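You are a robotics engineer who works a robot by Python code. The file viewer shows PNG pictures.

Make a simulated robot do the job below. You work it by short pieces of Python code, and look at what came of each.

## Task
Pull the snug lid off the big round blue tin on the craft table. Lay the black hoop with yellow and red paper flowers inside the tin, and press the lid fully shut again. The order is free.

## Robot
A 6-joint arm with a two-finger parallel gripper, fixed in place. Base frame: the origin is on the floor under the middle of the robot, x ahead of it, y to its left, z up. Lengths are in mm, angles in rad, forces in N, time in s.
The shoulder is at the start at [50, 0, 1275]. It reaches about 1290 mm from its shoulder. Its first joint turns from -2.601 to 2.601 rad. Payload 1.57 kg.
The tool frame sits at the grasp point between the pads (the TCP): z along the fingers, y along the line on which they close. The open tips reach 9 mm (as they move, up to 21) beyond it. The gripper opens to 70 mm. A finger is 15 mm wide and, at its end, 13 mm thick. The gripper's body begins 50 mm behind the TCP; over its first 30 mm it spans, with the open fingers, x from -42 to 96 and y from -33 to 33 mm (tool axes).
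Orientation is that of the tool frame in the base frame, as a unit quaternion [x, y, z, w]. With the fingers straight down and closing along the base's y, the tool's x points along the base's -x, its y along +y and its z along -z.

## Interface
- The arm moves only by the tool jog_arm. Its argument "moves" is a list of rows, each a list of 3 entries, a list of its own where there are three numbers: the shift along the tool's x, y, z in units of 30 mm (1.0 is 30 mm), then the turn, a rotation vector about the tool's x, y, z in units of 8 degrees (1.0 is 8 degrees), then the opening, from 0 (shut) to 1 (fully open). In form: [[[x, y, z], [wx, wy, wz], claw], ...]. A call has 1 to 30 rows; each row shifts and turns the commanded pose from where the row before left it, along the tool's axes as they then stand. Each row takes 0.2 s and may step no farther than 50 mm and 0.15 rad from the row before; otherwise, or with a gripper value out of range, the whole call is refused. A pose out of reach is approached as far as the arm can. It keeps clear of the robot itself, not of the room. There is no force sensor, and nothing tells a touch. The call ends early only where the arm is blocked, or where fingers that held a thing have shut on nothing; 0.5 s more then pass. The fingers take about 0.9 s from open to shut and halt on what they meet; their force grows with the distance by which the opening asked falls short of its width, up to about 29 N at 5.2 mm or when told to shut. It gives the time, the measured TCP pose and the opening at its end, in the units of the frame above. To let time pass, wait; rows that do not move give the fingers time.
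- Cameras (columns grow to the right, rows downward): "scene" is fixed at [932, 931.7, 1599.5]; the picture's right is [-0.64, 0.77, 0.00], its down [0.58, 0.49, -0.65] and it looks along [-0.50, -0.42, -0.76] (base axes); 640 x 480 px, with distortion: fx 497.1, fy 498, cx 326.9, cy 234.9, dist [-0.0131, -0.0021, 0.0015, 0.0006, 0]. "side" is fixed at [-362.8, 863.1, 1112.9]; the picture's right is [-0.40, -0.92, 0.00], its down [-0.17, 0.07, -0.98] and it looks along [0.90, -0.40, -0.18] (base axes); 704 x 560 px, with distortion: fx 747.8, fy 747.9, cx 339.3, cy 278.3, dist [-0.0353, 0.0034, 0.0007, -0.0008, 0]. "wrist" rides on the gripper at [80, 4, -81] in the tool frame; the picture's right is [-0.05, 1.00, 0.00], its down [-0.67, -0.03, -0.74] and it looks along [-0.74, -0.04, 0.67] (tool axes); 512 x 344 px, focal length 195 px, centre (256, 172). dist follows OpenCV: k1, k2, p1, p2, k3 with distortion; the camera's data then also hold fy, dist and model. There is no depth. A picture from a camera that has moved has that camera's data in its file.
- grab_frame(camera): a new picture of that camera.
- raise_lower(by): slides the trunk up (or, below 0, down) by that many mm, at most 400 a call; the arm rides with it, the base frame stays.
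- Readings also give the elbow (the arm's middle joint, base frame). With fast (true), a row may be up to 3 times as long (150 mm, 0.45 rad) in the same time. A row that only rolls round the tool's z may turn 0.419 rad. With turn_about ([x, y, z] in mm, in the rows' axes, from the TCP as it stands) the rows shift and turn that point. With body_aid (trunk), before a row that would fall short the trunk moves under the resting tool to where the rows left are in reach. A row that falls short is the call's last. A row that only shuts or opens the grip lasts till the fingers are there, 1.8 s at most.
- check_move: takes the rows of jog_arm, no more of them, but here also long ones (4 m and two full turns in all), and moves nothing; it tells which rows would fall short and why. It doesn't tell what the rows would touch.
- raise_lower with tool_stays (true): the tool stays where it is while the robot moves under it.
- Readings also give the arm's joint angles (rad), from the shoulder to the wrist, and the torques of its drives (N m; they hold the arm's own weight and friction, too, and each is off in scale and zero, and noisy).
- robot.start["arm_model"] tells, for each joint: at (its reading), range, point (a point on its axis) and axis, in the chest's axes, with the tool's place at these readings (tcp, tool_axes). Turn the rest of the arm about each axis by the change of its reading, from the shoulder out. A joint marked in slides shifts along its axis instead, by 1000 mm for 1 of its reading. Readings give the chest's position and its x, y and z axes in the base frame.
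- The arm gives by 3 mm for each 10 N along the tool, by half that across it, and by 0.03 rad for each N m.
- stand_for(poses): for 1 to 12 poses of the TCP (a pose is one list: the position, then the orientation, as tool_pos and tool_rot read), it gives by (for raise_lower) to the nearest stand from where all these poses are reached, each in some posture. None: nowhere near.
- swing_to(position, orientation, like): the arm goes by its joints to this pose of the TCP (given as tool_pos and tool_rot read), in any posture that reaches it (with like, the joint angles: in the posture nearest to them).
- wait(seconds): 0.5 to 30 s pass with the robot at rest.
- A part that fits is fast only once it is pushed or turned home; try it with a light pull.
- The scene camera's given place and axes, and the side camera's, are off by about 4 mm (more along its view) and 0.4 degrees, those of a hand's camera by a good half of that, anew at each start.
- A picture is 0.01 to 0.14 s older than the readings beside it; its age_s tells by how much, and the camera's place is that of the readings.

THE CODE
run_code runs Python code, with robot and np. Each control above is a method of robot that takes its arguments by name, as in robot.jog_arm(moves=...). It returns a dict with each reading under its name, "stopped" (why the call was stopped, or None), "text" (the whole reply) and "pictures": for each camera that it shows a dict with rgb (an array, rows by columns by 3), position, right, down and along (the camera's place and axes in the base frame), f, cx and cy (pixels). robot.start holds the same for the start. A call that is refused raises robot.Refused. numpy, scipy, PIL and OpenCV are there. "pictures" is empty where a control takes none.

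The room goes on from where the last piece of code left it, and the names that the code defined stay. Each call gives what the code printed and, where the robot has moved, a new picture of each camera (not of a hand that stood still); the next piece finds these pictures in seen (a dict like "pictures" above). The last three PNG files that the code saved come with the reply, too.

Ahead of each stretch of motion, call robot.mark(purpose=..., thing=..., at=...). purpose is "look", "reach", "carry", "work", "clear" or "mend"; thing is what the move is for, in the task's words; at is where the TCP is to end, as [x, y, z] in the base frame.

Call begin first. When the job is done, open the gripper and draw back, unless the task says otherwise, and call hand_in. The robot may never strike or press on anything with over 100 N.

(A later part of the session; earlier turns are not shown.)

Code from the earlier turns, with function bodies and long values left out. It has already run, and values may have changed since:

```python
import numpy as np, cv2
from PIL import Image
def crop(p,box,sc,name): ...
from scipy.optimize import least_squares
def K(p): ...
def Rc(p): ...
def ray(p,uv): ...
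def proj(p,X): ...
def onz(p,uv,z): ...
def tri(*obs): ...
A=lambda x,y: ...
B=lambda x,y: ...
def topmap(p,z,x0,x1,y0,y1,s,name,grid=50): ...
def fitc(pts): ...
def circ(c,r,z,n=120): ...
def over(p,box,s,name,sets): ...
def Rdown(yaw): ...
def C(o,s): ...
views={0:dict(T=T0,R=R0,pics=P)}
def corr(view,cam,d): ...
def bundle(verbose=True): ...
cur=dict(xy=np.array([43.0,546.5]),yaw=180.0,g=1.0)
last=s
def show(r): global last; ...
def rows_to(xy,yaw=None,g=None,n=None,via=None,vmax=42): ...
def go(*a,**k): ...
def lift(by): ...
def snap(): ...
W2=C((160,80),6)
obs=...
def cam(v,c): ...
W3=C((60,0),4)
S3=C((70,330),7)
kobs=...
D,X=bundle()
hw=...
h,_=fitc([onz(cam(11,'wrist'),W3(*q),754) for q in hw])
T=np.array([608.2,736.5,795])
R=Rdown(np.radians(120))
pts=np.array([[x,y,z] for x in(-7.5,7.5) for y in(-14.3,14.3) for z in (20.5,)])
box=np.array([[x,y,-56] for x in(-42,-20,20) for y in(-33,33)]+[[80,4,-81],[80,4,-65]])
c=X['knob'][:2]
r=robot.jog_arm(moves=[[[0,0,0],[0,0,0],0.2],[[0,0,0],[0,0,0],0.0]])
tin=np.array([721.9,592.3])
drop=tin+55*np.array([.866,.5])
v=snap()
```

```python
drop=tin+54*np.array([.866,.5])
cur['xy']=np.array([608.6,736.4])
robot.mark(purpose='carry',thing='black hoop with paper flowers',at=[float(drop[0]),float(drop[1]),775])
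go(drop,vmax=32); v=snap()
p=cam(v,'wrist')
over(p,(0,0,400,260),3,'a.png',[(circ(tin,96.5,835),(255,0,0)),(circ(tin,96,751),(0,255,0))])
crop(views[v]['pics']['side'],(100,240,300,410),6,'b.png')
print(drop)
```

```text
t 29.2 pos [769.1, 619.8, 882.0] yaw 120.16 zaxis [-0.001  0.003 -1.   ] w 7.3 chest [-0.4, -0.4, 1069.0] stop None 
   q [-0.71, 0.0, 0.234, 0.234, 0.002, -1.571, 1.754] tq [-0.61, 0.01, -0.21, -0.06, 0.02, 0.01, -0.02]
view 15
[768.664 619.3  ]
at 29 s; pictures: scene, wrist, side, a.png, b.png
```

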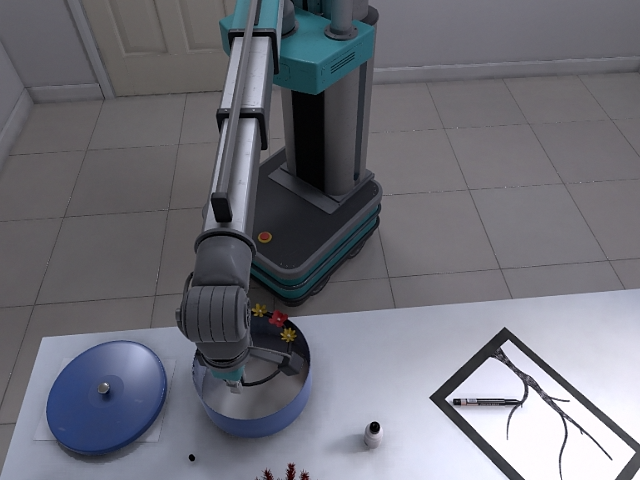

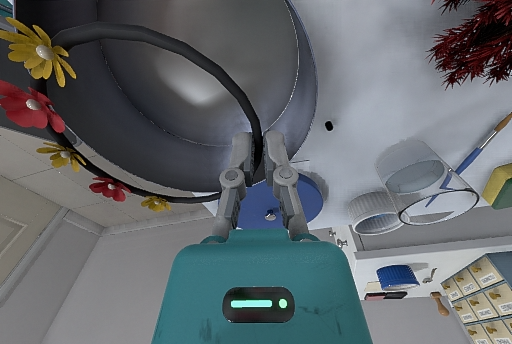

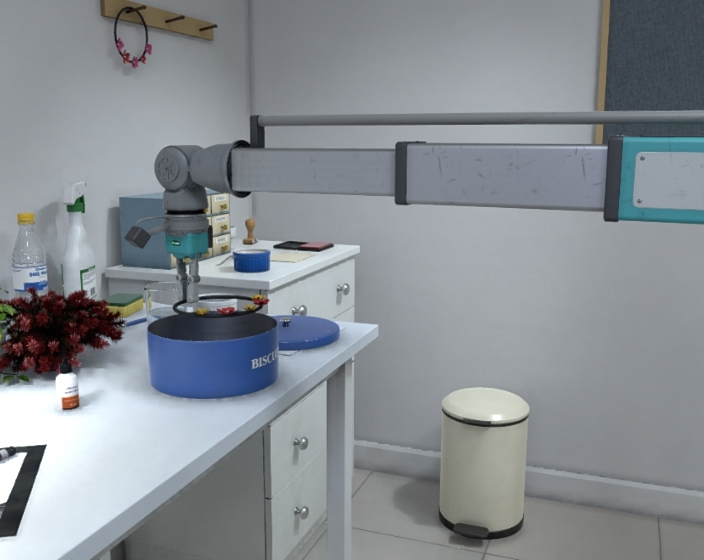

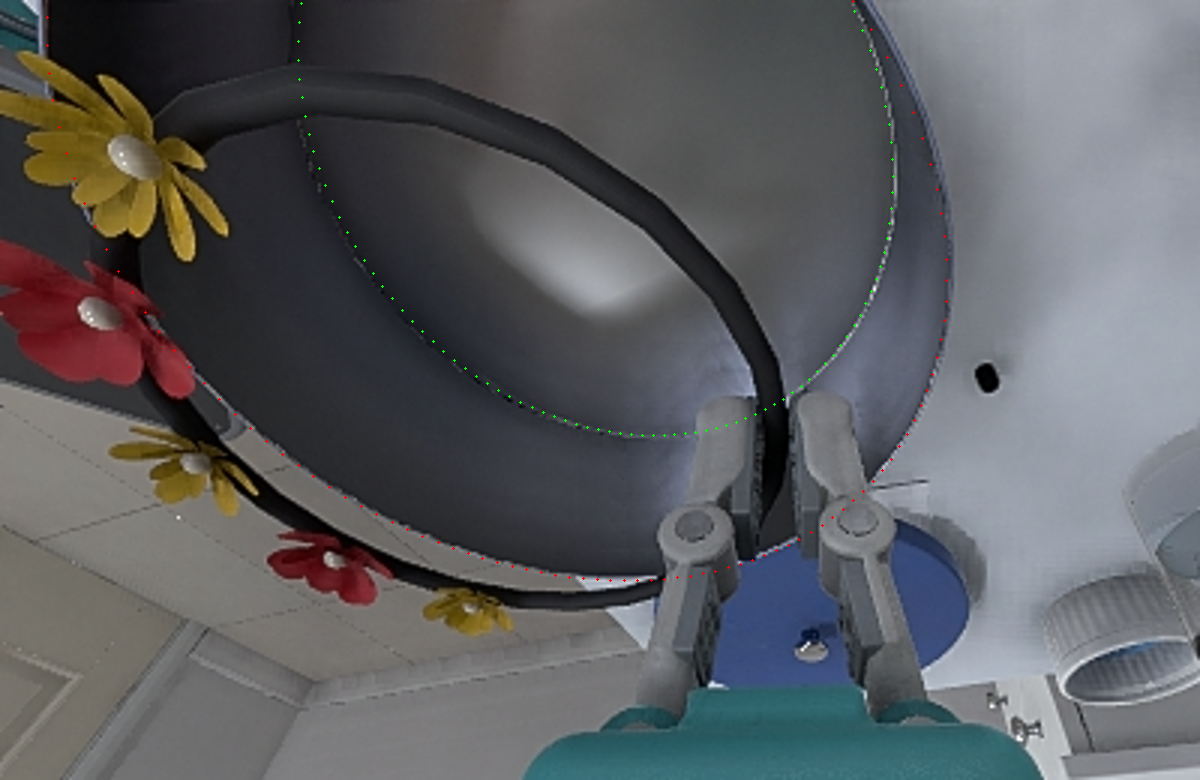

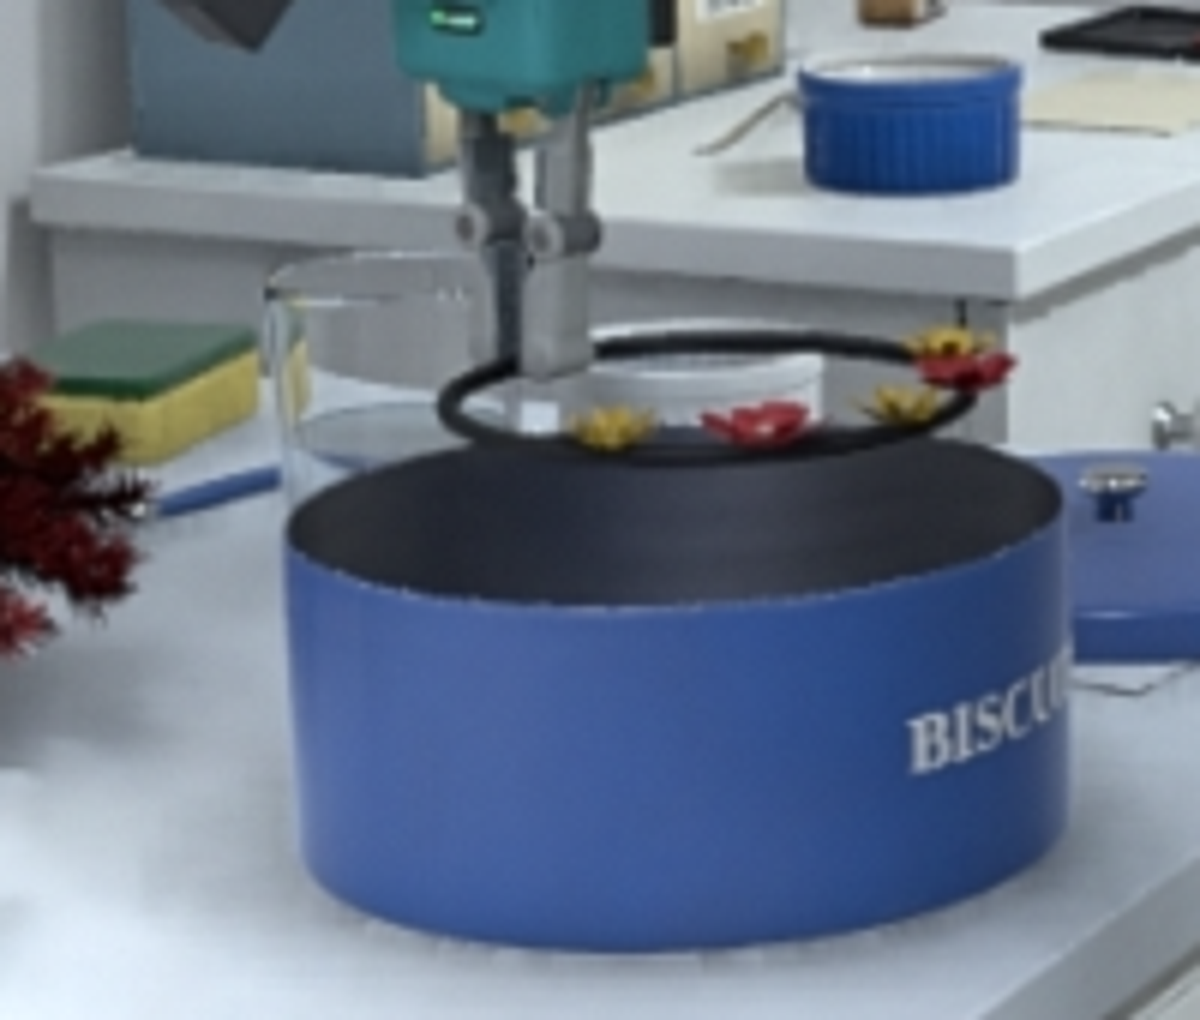

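```python
lift(-109); v=snap()
crop(views[v]['pics']['scene'],(160,290,330,450),6,'a.png')
crop(views[v]['pics']['side'],(100,240,300,410),6,'b.png')
```

```text
t 30.9 pos [769.2, 618.9, 774.4] yaw 120.16 zaxis [-0.001  0.003 -1.   ] w 6.8 chest [-1.3, -1.0, 959.9] stop None 
   q [-0.71, 0.0, 0.234, 0.234, 0.002, -1.571, 1.754] tq [0.34, 0.06, 0.35, 0.6, 0.04, 0.1, 0.01]
view 16
at 31 s; pictures: scene, wrist, side, a.png, b.png
```

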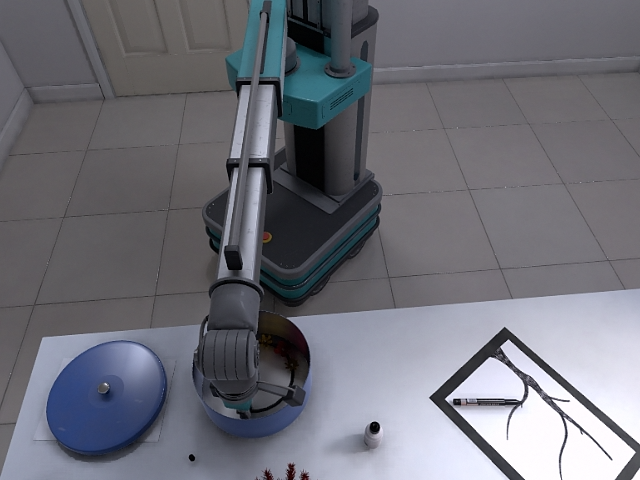

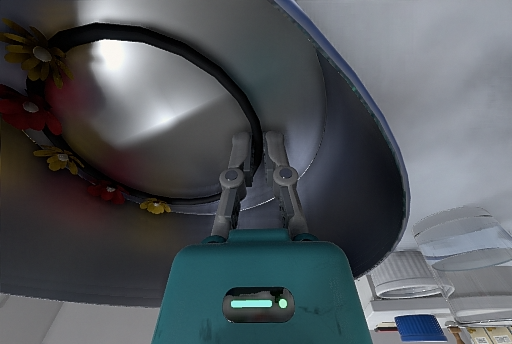

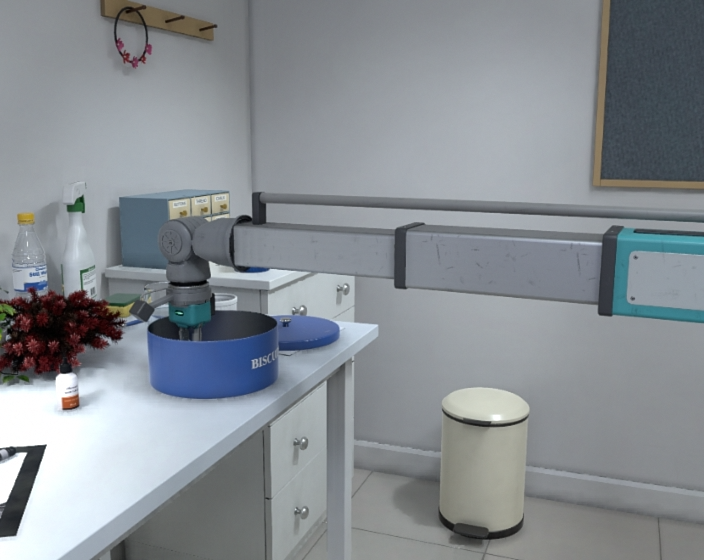

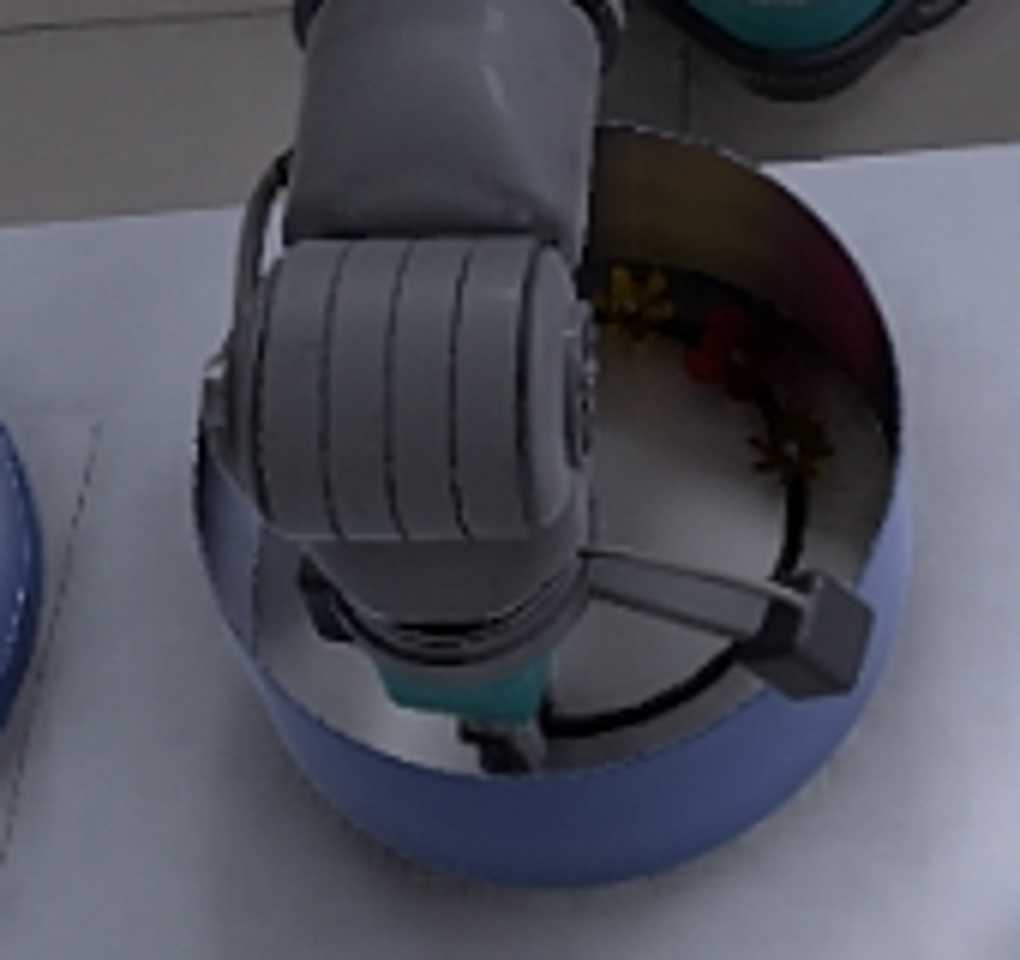

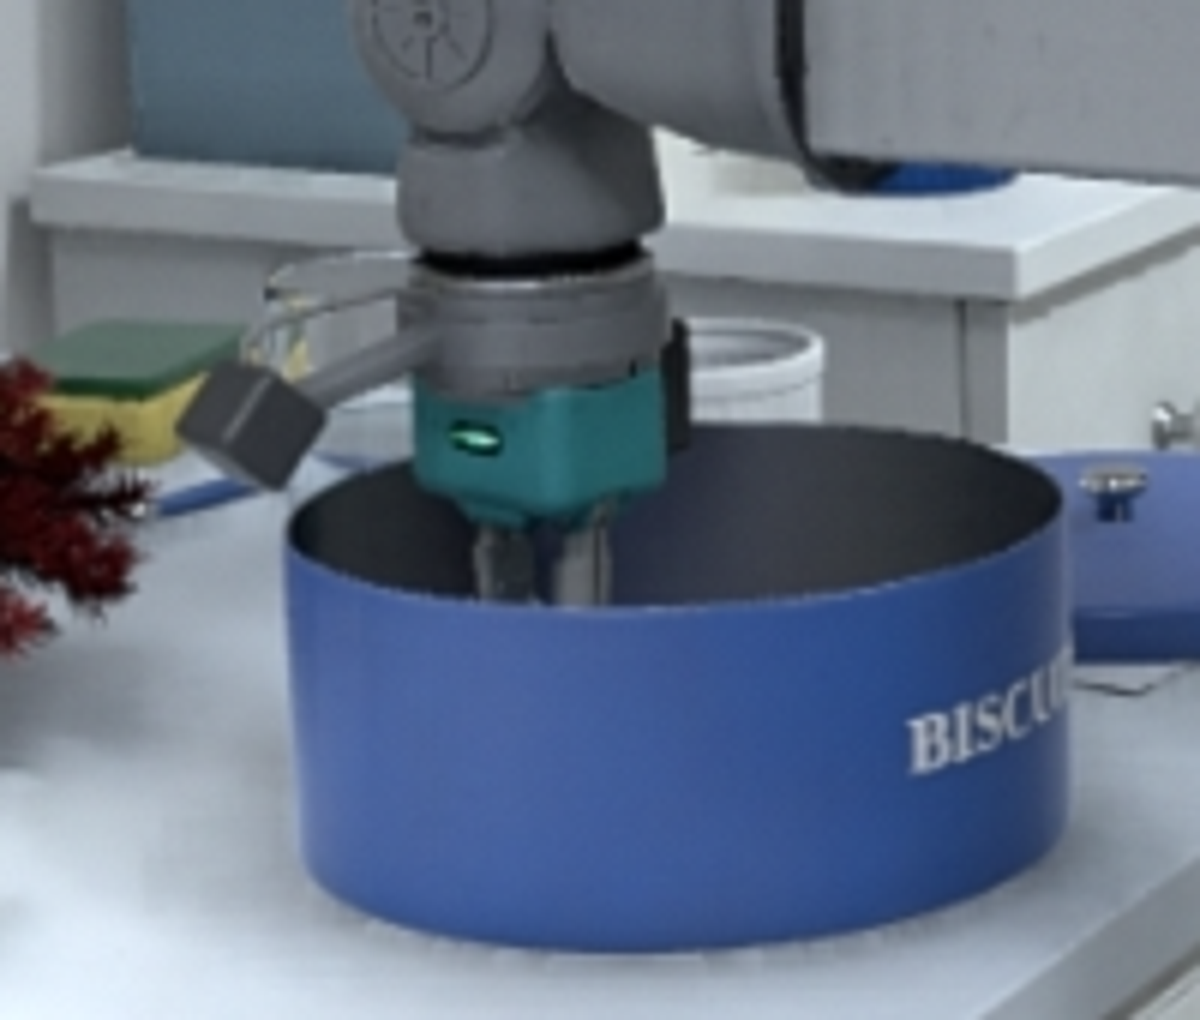

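```python
robot.mark(purpose='clear',thing='black hoop with paper flowers',at=[float(drop[0]),float(drop[1]),880])
go(cur['xy'],g=0.28,n=1)
lift(105); v=snap()
def edges_tin(v,cname,c,r,z,angs,span=5):
    p=cam(v,cname); g=p['rgb'].astype(np.float32); out=[]
    for a in np.radians(angs):
        rr=np.linspace(r-span,r+span,81); pts=np.c_[c[0]+rr*np.cos(a),c[1]+rr*np.sin(a),np.full(81,z)]
        uv=proj(p,pts).astype(np.float32)
        if uv.min()<1 or uv[:,0].max()>g.shape[1]-2 or uv[:,1].max()>g.shape[0]-2: continue
        prof=cv2.remap(g,uv[None,:,0],uv[None,:,1],cv2.INTER_CUBIC)[0]
        d=np.linalg.norm(prof[8:]-prof[:-8],axis=1); i=d.argmax()
        if d[i]>8: out.append(pts[i+4])
    pts=np.array(out)[:,:2]
    o=least_squares(lambda q:np.linalg.norm(pts-q[:2],axis=1)-q[2],[*c,r],loss='cauchy',f_scale=0.4); return np.round(o.x,2),len(pts),np.median(abs(o.fun)).round(2)
for k in (7,11,14,v): print(k,edges_tin(k,'scene',tin,97,750,np.arange(-20,110,3)))
ims=[np.array(Image.fromarray(views[k]['pics']['wrist']['rgb']).crop((200,100,320,200)).resize((600,500),Image.BICUBIC)) for k in (3,4,7,8)]
Image.fromarray(np.vstack([np.hstack(ims[:2]),np.hstack(ims[2:])])).save('a.png')
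for k,c,z in ((3,tin,835.5),(4,tin,835.5),(5,tin,865.5),(6,(905,410.7),865.5),(7,(905,410.7),764.5),(8,(905,410.7),764.5),(9,(905,410.7),764.5)):
    print(k,edges_tin(k,'wrist',c,99,z,np.arange(0,360,3)),views[k]['T'])
d=np.abs(views[v]['pics']['side']['rgb'].astype(int)-views[11]['pics']['side']['rgb'].astype(int))*4
crop(dict(rgb=np.clip(d,0,255).astype(np.uint8)),(130,290,360,410),5,'b.png')
over(cam(v,'wrist'),(0,0,400,260),3,'c.png',[(circ(tin,96.5,835),(255,0,0)),(circ(tin,96,751),(0,255,0))])
```

```text
t 31.7 pos [769.2, 618.8, 774.5] yaw 120.16 zaxis [ 0.  0. -1.] w 20.1 chest [-1.3, -1.1, 960.0] stop None 
   q [-0.71, 0.0, 0.234, 0.234, 0.0, -1.571, 1.754] tq [0.0, 0.06, -0.36, -0.19, 0.06, 0.03, -0.01]
t 33.5 pos [770.4, 619.4, 880.4] yaw 120.16 zaxis [-0.001  0.003 -1.   ] w 20.1 chest [-0.0, 1.1, 1065.0] stop None 
   q [-0.71, 0.0, 0.236, 0.236, 0.002, -1.571, 1.754] tq [0.12, 0.06, -0.08, 0.11, 0.02, 0.01, -0.01]
view 17
7 (array([721.63, 591.74,  98.27]), 38, np.float64(0.18))
11 (array([721.62, 591.52,  98.39]), 37, np.float64(0.15))
14 (array([721.6 , 591.55,  98.47]), 40, np.float64(0.19))
17 (array([720.13, 590.69,  98.36]), 43, np.float64(0.12))
3 (array([721.63, 593.83,  99.86]), 89, np.float64(0.17)) [722.2 592.5 861.5]
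4 (array([721.28, 592.37, 100.17]), 84, np.float64(0.12)) [721.7 592.1 861. ]
5 (array([720.22, 594.24,  99.3 ]), 86, np.float64(0.13)) [721.2 593.5 891.9]
6 (array([904.44, 412.06,  99.27]), 84, np.float64(0.12)) [905.2 411.2 891.3]
7 (array([904.81, 408.84, 101.82]), 85, np.float64(0.44)) [905.1 410.7 791.2]
8 (array([904.45, 409.05, 101.87]), 87, np.float64(0.44)) [905.3 411.  790.1]
9 (array([904.75, 410.55, 100.64]), 75, np.float64(0.13)) [904.9 410.4 881.2]
at 33 s; pictures: scene, wrist, side, a.png, b.png, c.png
```

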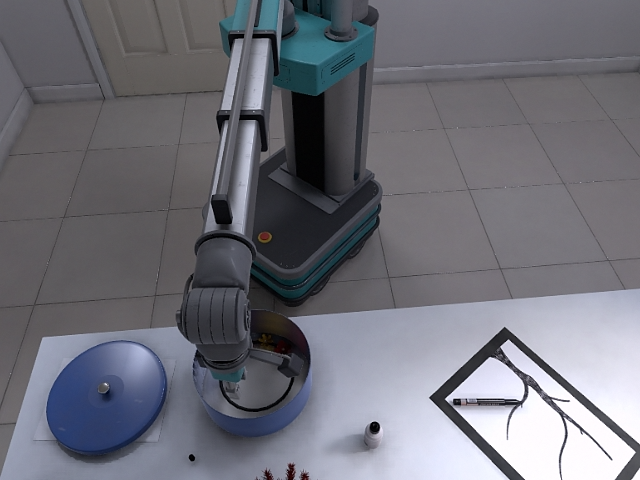

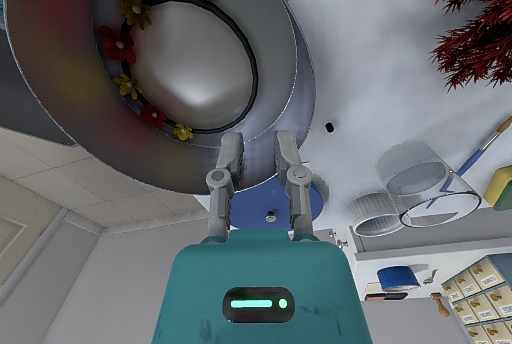

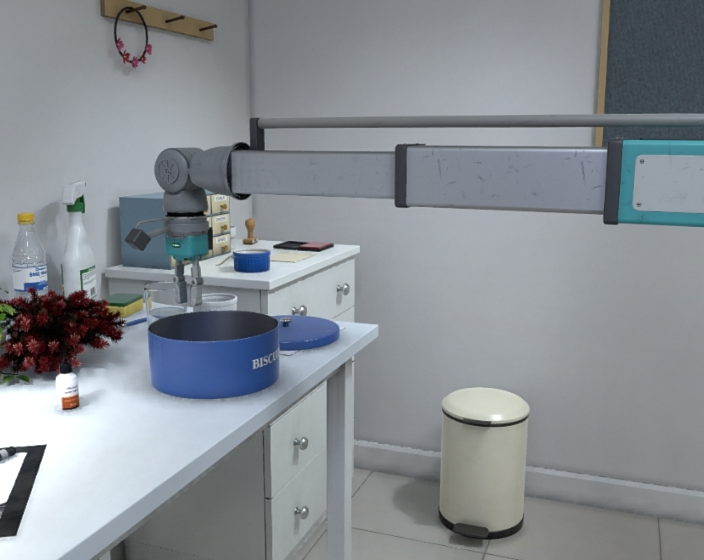

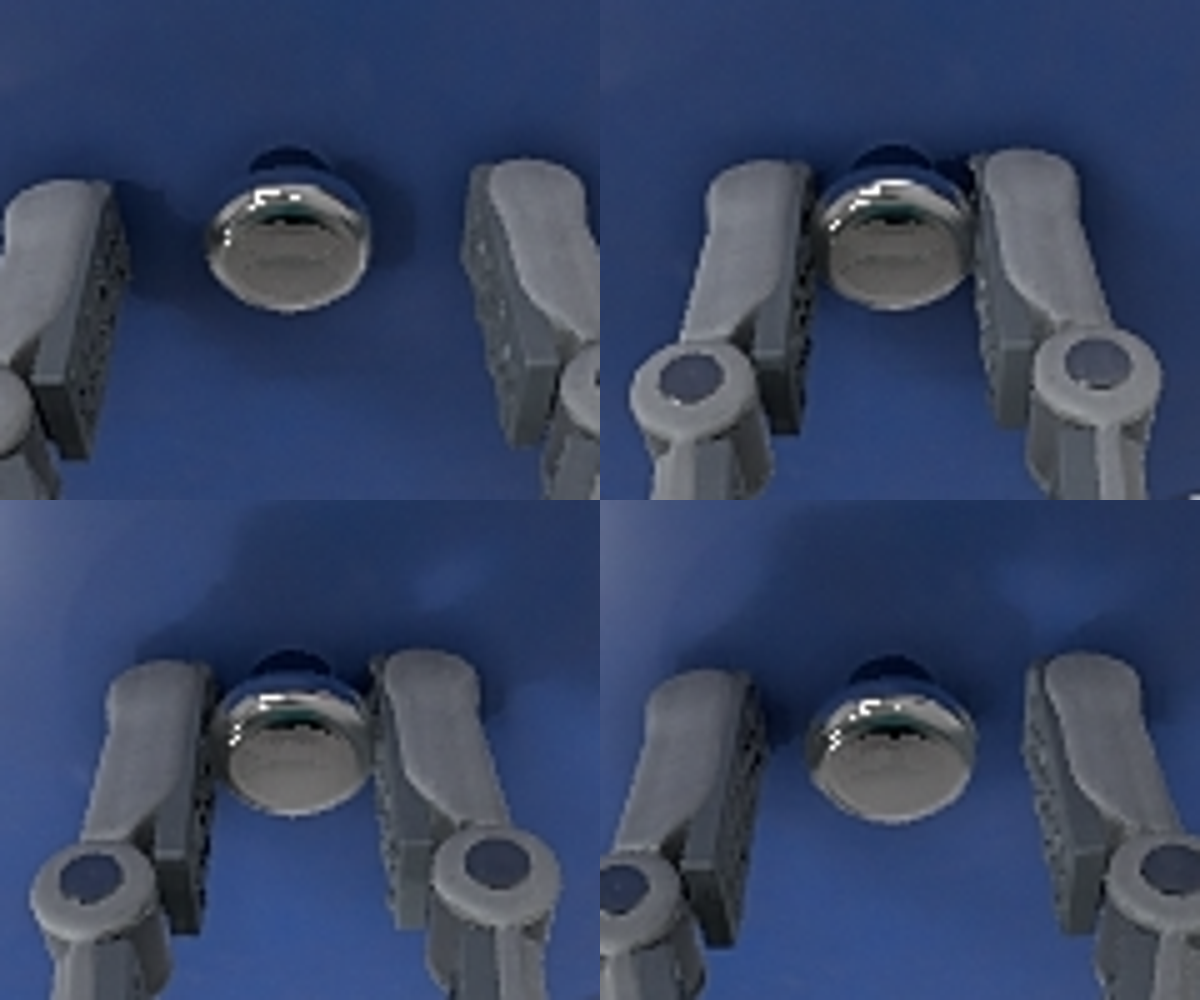

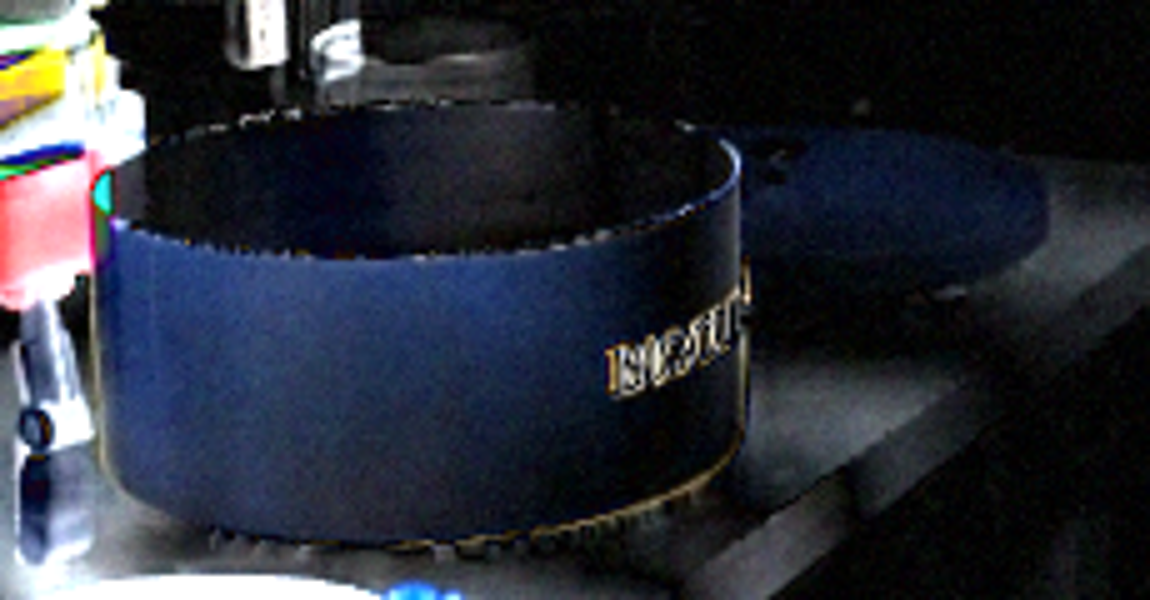

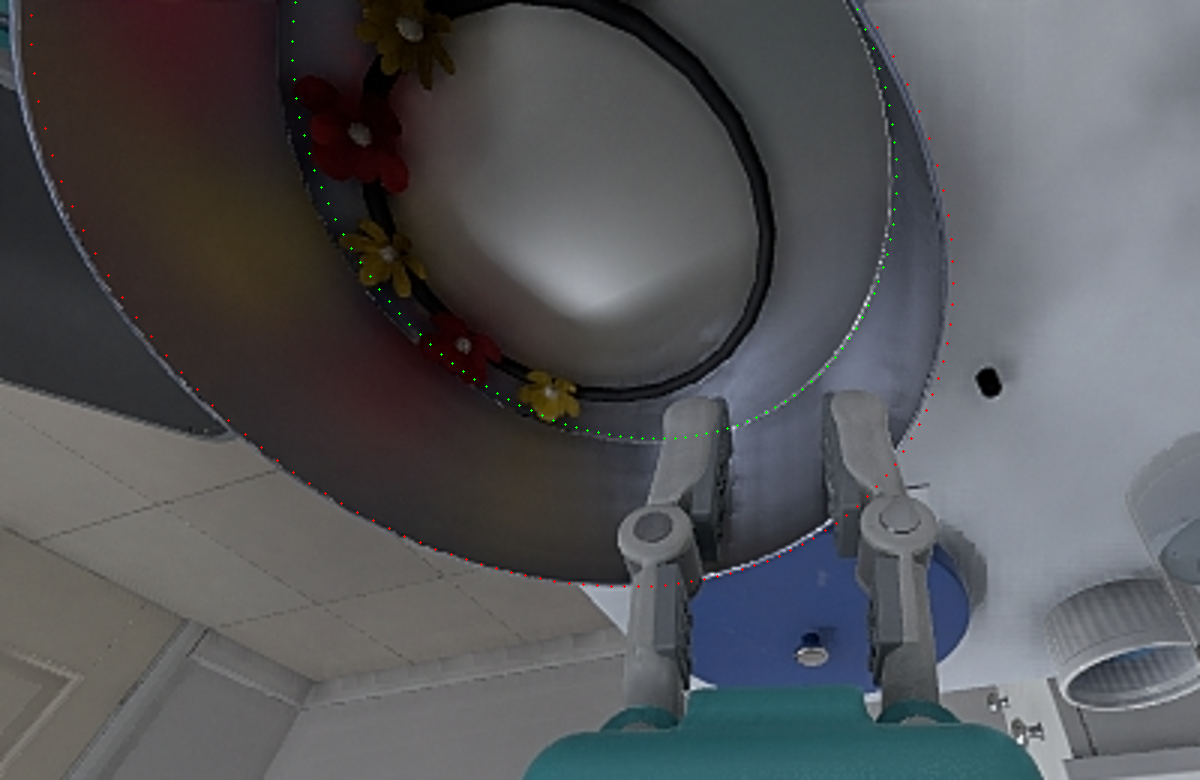

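```python
for k in (0,3,4,5,7,14,15,16,17): print(k,edges_tin(k,'scene',tin,97,750,np.arange(-20,110,3)))
cur['xy']=np.array([769.3,619.2])
robot.mark(purpose='reach',thing='lid of the blue tin',at=[905.1,410.6,792])
go([905.1,410.6],g=0.6); snap()
lift(-87.7); v=snap()
ims=[np.array(Image.fromarray(views[k]['pics']['wrist']['rgb']).crop((200,100,320,200)).resize((600,500),Image.BICUBIC)) for k in (3,4,v,8)]
Image.fromarray(np.vstack([np.hstack(ims[:2]),np.hstack(ims[2:])])).save('a.png')
for k in (11,14,v-1,v): print(k,edges_tin(k,'scene',tin,97,835,np.arange(0,360,3),span=4),edges_tin(k,'scene',tin,97,750,np.arange(-20,110,3)))
```

```text
0 (array([721.84, 591.9 ,  98.22]), 40, np.float64(0.19))
3 (array([721.93, 591.94,  98.14]), 42, np.float64(0.2))
4 (array([721.6 , 591.54,  98.41]), 36, np.float64(0.15))
5 (array([721.77, 591.77,  98.22]), 40, np.float64(0.18))
7 (array([721.63, 591.74,  98.27]), 38, np.float64(0.18))
14 (array([721.6 , 591.55,  98.47]), 40, np.float64(0.19))
15 (array([721.66, 591.59,  98.36]), 40, np.float64(0.12))
16 (array([721.61, 591.63,  98.4 ]), 40, np.float64(0.18))
17 (array([720.13, 590.69,  98.36]), 43, np.float64(0.12))
t 35.6 pos [904.4, 410.9, 879.2] yaw 120.15 zaxis [-0.002  0.004 -1.   ] w 41.1 chest [-0.0, 1.0, 1065.0] stop None 
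   q [-0.449, 0.0, 0.234, 0.234, 0.002, -1.571, 1.492] tq [0.04, 0.04, -0.18, -0.03, -0.06, 0.06, -0.02]
view 18
t 37.1 pos [904.7, 411.8, 791.4] yaw 120.16 zaxis [-0.001  0.003 -1.   ] w 41.1 chest [0.7, 0.6, 977.4] stop None 
   q [-0.449, 0.0, 0.234, 0.234, 0.002, -1.571, 1.492] tq [0.15, 0.05, -0.22, -0.1, 0.03, 0.01, 0.0]
view 19
11 (array([722.11, 593.1 ,  97.18]), 120, np.float64(0.3)) (array([721.62, 591.52,  98.39]), 37, np.float64(0.15))
14 (array([722.23, 592.99,  97.17]), 120, np.float64(0.29)) (array([721.6 , 591.55,  98.47]), 40, np.float64(0.19))
18 (array([720.58, 592.32,  97.22]), 120, np.float64(0.35)) (array([720.17, 590.81,  98.23]), 42, np.float64(0.16))
19 (array([720.5 , 592.45,  97.12]), 116, np.float64(0.31)) (array([719.99, 590.6 ,  98.41]), 41, np.float64(0.15))
at 37 s; pictures: scene, wrist, side, a.png
```

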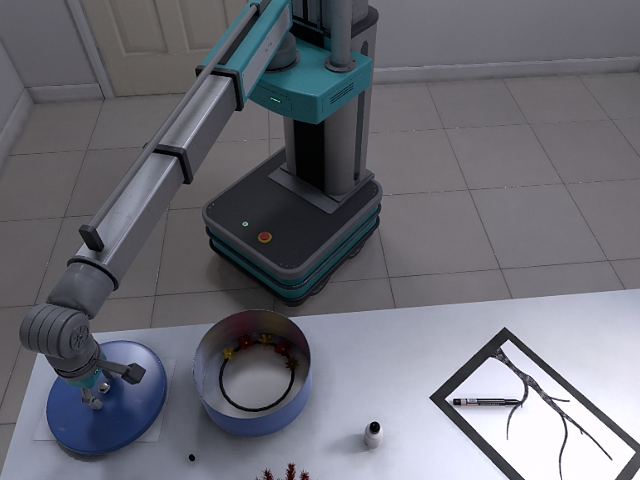

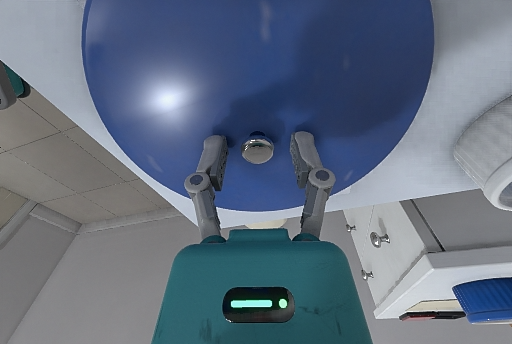

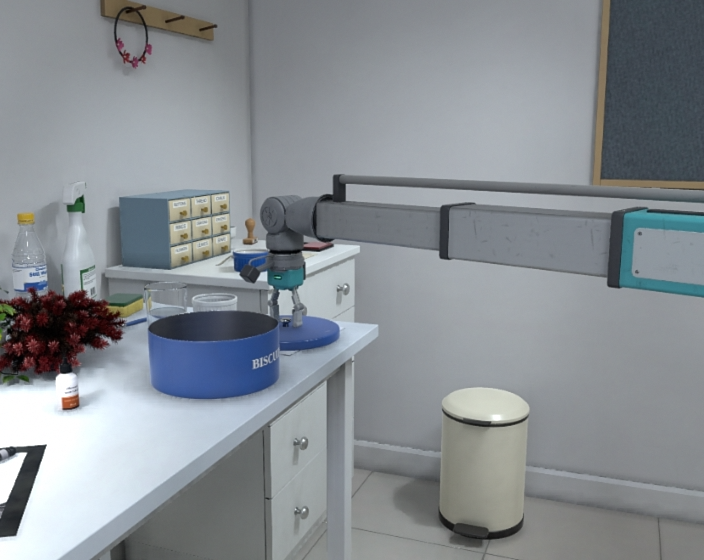

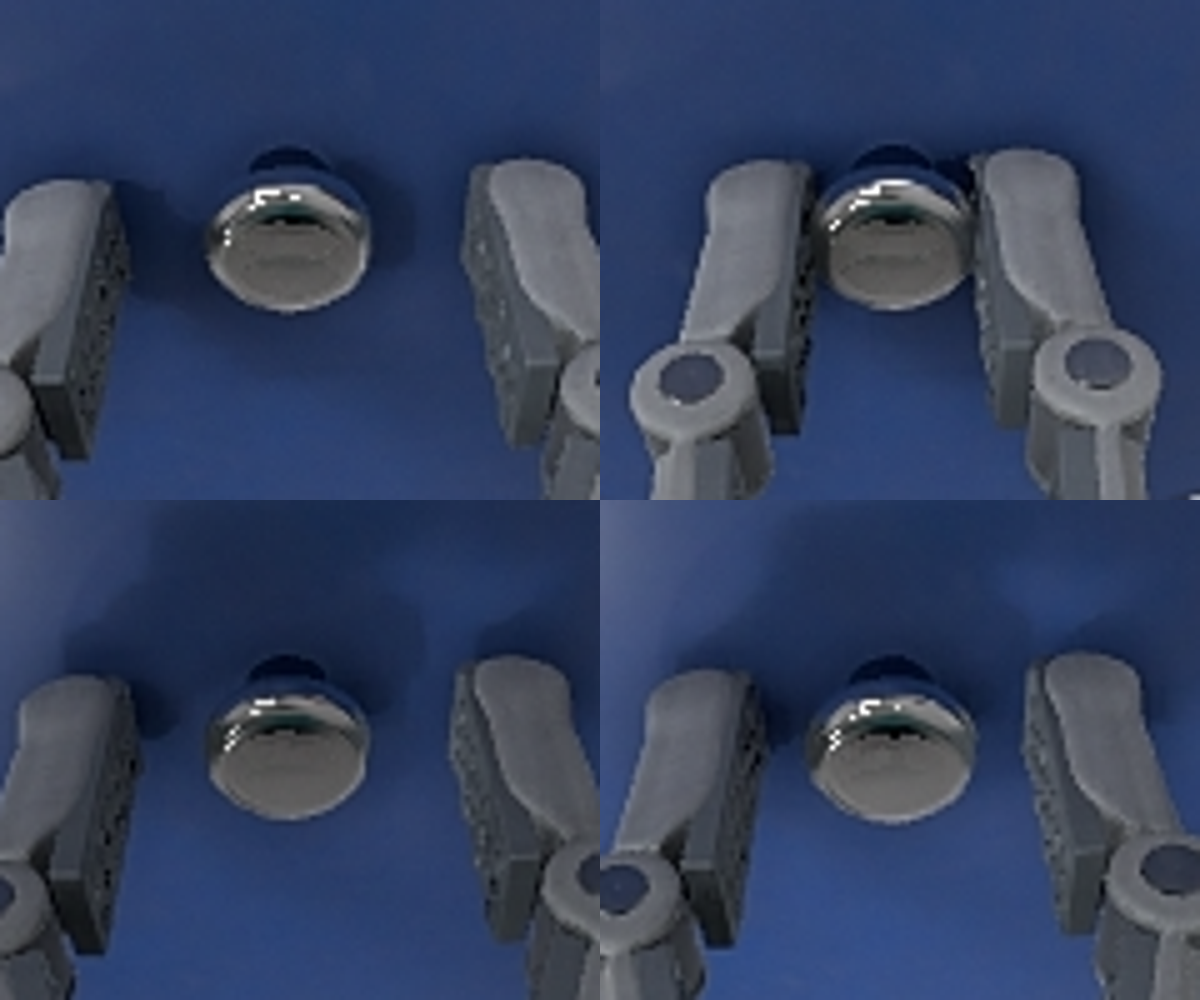

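```python
rows,new=rows_to(cur['xy']+[0.3,-1.2],g=0.45,n=1); rows.append([[0,0,0],[0,0,0],0.0]); new['g']=0.0
r=robot.jog_arm(moves=rows); cur.update(new); show(r); snap()
robot.mark(purpose='carry',thing='lid of the blue tin',at=[720.3,591.6,861.5])
lift(97); v=snap()
# lid in the tool frame, from its outline in the wrist picture
def toolcam(k):
    p=cam(k,'wrist'); p0=cam(4,'wrist'); R=views[4]['R']
    q=dict(p); q['position']=np.array([80,4,-81.])+R.inv().apply(p0['position']-views[4]['pics']['wrist']['position'])
    for a in ('right','down','along'): q[a]=R.inv().apply(p0[a])
    return q
def lid_outline(k):
    p=toolcam(k); g=p['rgb'].astype(np.float32); b=(g[...,2]-g[...,0])/(g.sum(2)+30); out={}
    for a in range(0,360,3):
        rr=np.linspace(90,110,161); t=np.radians(a); pts=np.c_[rr*np.cos(t),rr*np.sin(t),np.full(161,26.)]
        uv=proj(p,pts).astype(np.float32)
        if uv.min()<1: continue
        pb=cv2.remap(b,uv[None,:,0],uv[None,:,1],cv2.INTER_LINEAR)[0]
        if pb[:20].mean()<0.12 or pb[-20:].mean()>0.08: continue
        prof=cv2.remap(g,uv[None,:,0],uv[None,:,1],cv2.INTER_CUBIC)[0]
        d=np.linalg.norm(prof[8:]-prof[:-8],axis=1); out[a]=uv[d.argmax()+4]
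    return p,out
def lid_pose(k):
    p,out=lid_outline(k); rays=[ray(p,u) for u in out.values()]
    def res(q):
        n=np.array([q[3],q[4],1]);n/=np.linalg.norm(n)
        return [np.linalg.norm(o+d*((q[:3]-o)@n)/(d@n)-q[:3])-99.5 for o,d in rays]
    o=least_squares(res,[0,0,26,0,0.],loss='cauchy',f_scale=.3)
    o2=least_squares(lambda q:res(np.r_[q,0,0]),[0,0,26.],loss='cauchy',f_scale=.3)
    return np.round(o.x,3),np.round(o2.x,2),len(rays),np.median(abs(o2.fun)).round(2)
for k in (3,4,5,6,7,8,19,v-1,v): print(k,lid_pose(k))
ims=[np.array(Image.fromarray(views[k]['pics']['wrist']['rgb']).crop((200,100,320,200)).resize((600,500),Image.BICUBIC)) for k in (4,v-1,5,v)]
Image.fromarray(np.vstack([np.hstack(ims[:2]),np.hstack(ims[2:])])).save('a.png')
```

```text
t 37.9 pos [905.6, 410.4, 791.9] yaw 120.15 zaxis [ 0.003  0.001 -1.   ] w 20.7 chest [0.8, 0.7, 977.5] stop None 
   q [-0.447, 0.0, 0.234, 0.234, 0.002, -1.571, 1.492] tq [0.01, 0.02, -0.18, -0.01, 0.03, 0.05, 0.0]
view 20
t 39.9 pos [906.0, 410.5, 889.9] yaw 120.25 zaxis [-0.002  0.001 -1.   ] w 0.2 chest [-0.3, 0.5, 1076.5] stop the held thing left the tool; the commanded pose is now the measured one 
   q [-0.447, 0.0, 0.234, 0.234, 0.002, -1.571, 1.492] tq [0.14, 0.06, 0.13, 0.27, 0.03, 0.01, 0.0]
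view 21
3 (array([ 1.7850e+00, -1.8970e+00,  2.5088e+01, -2.0000e-03,  3.0000e-03]), array([ 1.36, -1.53, 25.12]), 64, np.float64(0.12))
4 (array([ 1.46, -1.04, 25.22, -0.  ,  0.  ]), array([ 1.41, -0.99, 25.22]), 70, np.float64(0.11))
5 (array([ 1.7430e+00, -1.1820e+00,  2.5209e+01, -2.0000e-03,  2.0000e-03]), array([ 1.43, -1.  , 25.23]), 71, np.float64(0.13))
6 (array([ 1.1840e+00, -7.7100e-01,  2.5295e+01,  1.0000e-03, -2.0000e-03]), array([ 1.29, -0.93, 25.29]), 72, np.float64(0.12))
7 (array([ 9.0000e-01, -8.3900e-01,  2.4051e+01,  3.0000e-03, -5.0000e-03]), array([ 1.28, -1.37, 24.09]), 77, np.float64(0.14))
8 (array([ 9.4100e-01, -1.1260e+00,  2.2802e+01,  3.0000e-03, -5.0000e-03]), array([ 1.26, -1.57, 22.85]), 76, np.float64(0.14))
19 (array([ 6.800e-02, -1.518e+00,  2.433e+01, -2.000e-03, -4.000e-03]), array([-0.16, -1.85, 24.31]), 73, np.float64(0.09))
20 (array([ 1.3310e+00, -8.7900e-01,  2.4425e+01, -3.0000e-03, -3.0000e-03]), array([ 0.98, -1.2 , 24.39]), 77, np.float64(0.09))
numpy/_core/fromnumeric.py:3860: RuntimeWarning: Mean of empty slice.
  return _methods._mean(a, axis=axis, dtype=dtype,
numpy/_core/_methods.py:144: RuntimeWarning: invalid value encountered in scalar divide
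  ret = ret.dtype.type(ret / rcount)
21 (array([ 0.,  0., 26.,  0.,  0.]), array([ 0.,  0., 26.]), 0, np.float64(nan))
at 40 s; pictures: scene, wrist, side, a.png
```

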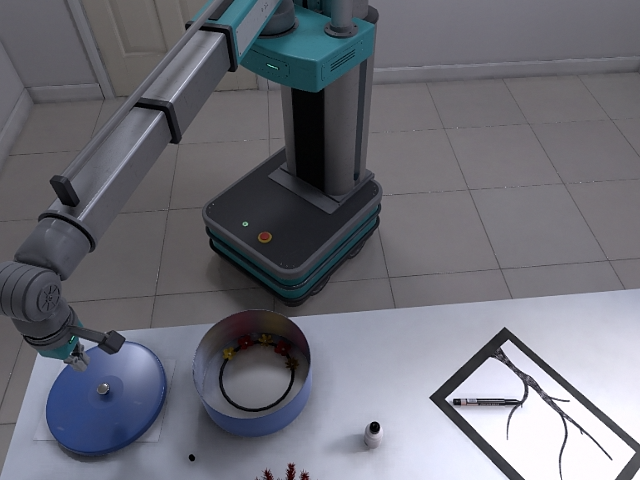

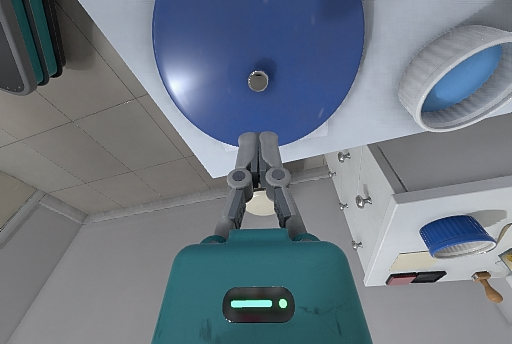

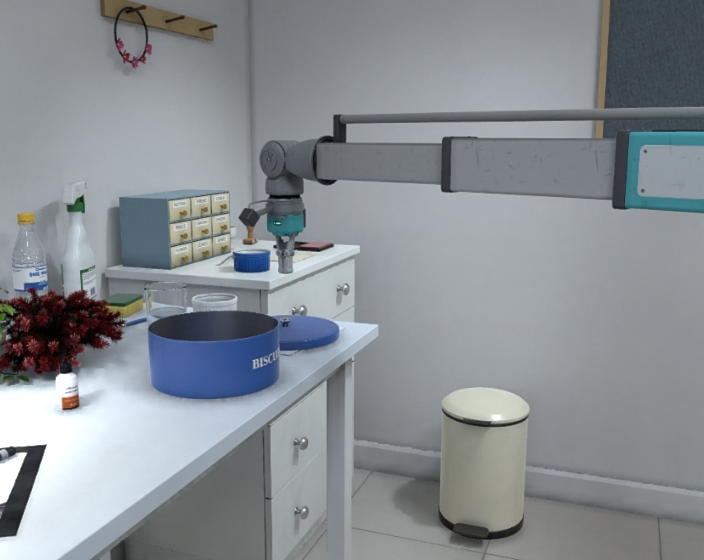

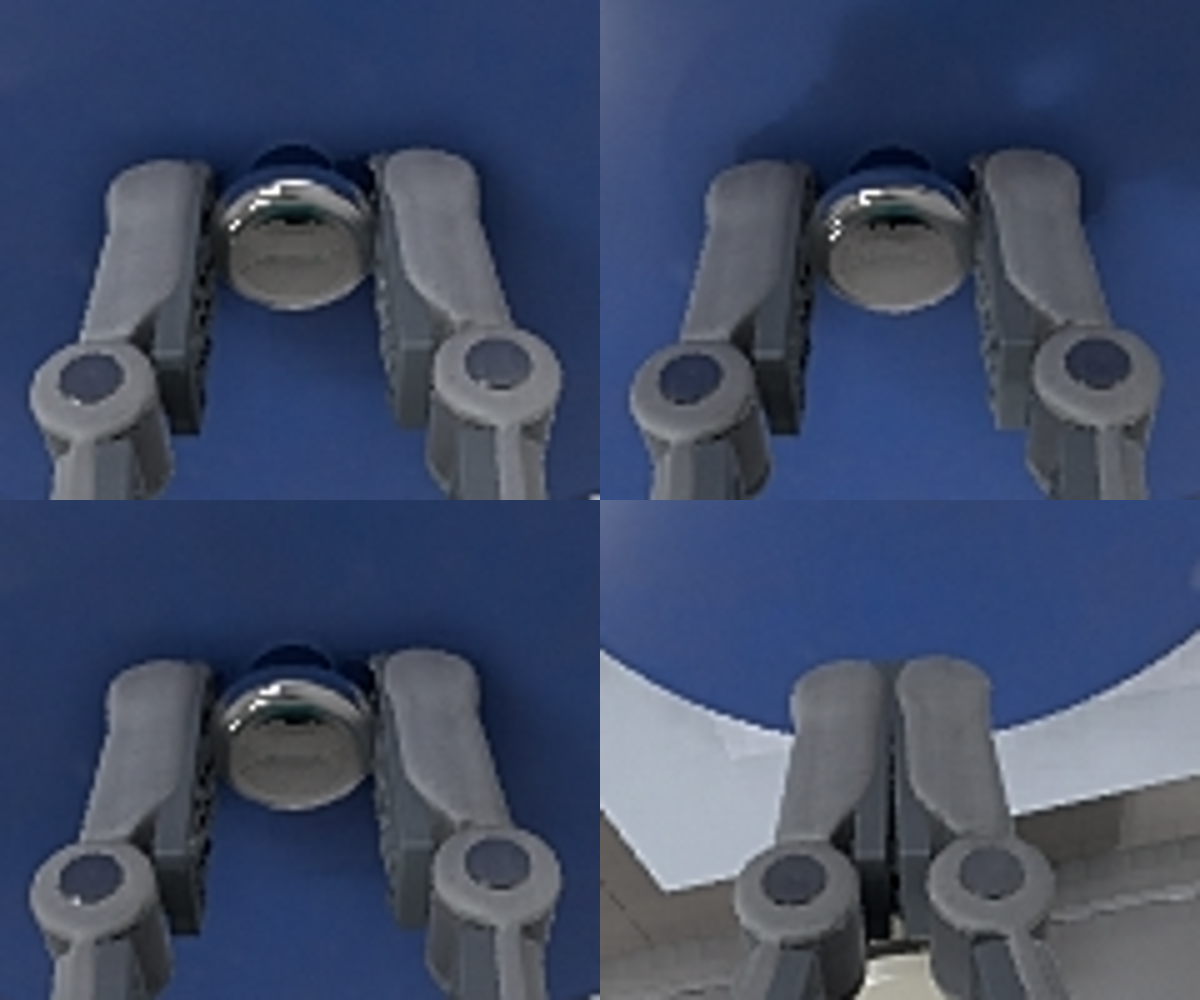

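```python
for k in (10,11,14,17,18,21): print(k,edges_tin(k,'scene',(905,410.6),99,765,np.arange(0,360,3),span=4))
for k in (9,18,21): print(k,edges_tin(k,'wrist',(905,410.6),99,766.5,np.arange(0,360,3)),views[k]['T'])
ims=[np.array(Image.fromarray(views[k]['pics']['scene']['rgb']).crop((20,325,200,475)).resize((720,600),Image.BICUBIC)) for k in (0,17,20,21)]
Image.fromarray(np.vstack([np.hstack(ims[:2]),np.hstack(ims[2:])])).save('a.png')
ims=[np.array(Image.fromarray(views[k]['pics']['side']['rgb']).crop((262,295,352,365)).resize((720,560),Image.BICUBIC)) for k in (7,17,20,21)]
Image.fromarray(np.vstack([np.hstack(ims[:2]),np.hstack(ims[2:])])).save('b.png')
ims=[np.array(Image.fromarray(views[k]['pics']['wrist']['rgb']).crop((130,0,390,190)).resize((780,570),Image.BICUBIC)) for k in (18,21)]
Image.fromarray(np.hstack(ims)).save('c.png')
print(last['text'])
```

```text
10 (array([905.19, 408.94,  99.61]), 120, np.float64(0.51))
11 (array([905.25, 408.98,  99.62]), 120, np.float64(0.46))
14 (array([905.19, 409.  ,  99.66]), 120, np.float64(0.47))
17 (array([905.26, 408.95,  99.67]), 120, np.float64(0.47))
18 (array([905.15, 408.9 ,  99.75]), 109, np.float64(0.48))
21 (array([906.17, 409.35,  99.6 ]), 111, np.float64(0.42))
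9 (array([904.36, 411.2 ,  99.57]), 77, np.float64(0.15)) [904.9 410.4 881.2]
18 (array([904.58, 411.16,  99.38]), 77, np.float64(0.14)) [904.4 410.9 879.2]
21 (array([905.92, 412.2 ,  99.43]), 72, np.float64(0.09)) [906.  410.5 889.9]
time_s: 39.9
tool_pos: [906.0, 410.5, 889.9]
tool_rot: [0.498, 0.867, 0.0, -0.001]
gripper_width: 0.2
joint angles: [-0.447, 0.0, 0.234, 0.234, 0.002, -1.571, 1.492]
joint torques: [0.14, 0.06, 0.13, 0.27, 0.03, 0.01, 0.0]
elbow: [815.4, 363.7, 1079.9]
trunk travel left (down, up): [-571.0, 399.0]
chest position: [-0.3, 0.5, 1076.5]
chest axes: [[1.0, 0.0, -0.0001], [0.0, 1.0, 0.0], [0.0001, 0.0, 1.0]]
stopped: the held thing left the tool; the commanded pose is now the measured one
at 40 s; pictures: a.png, b.png, c.png
```

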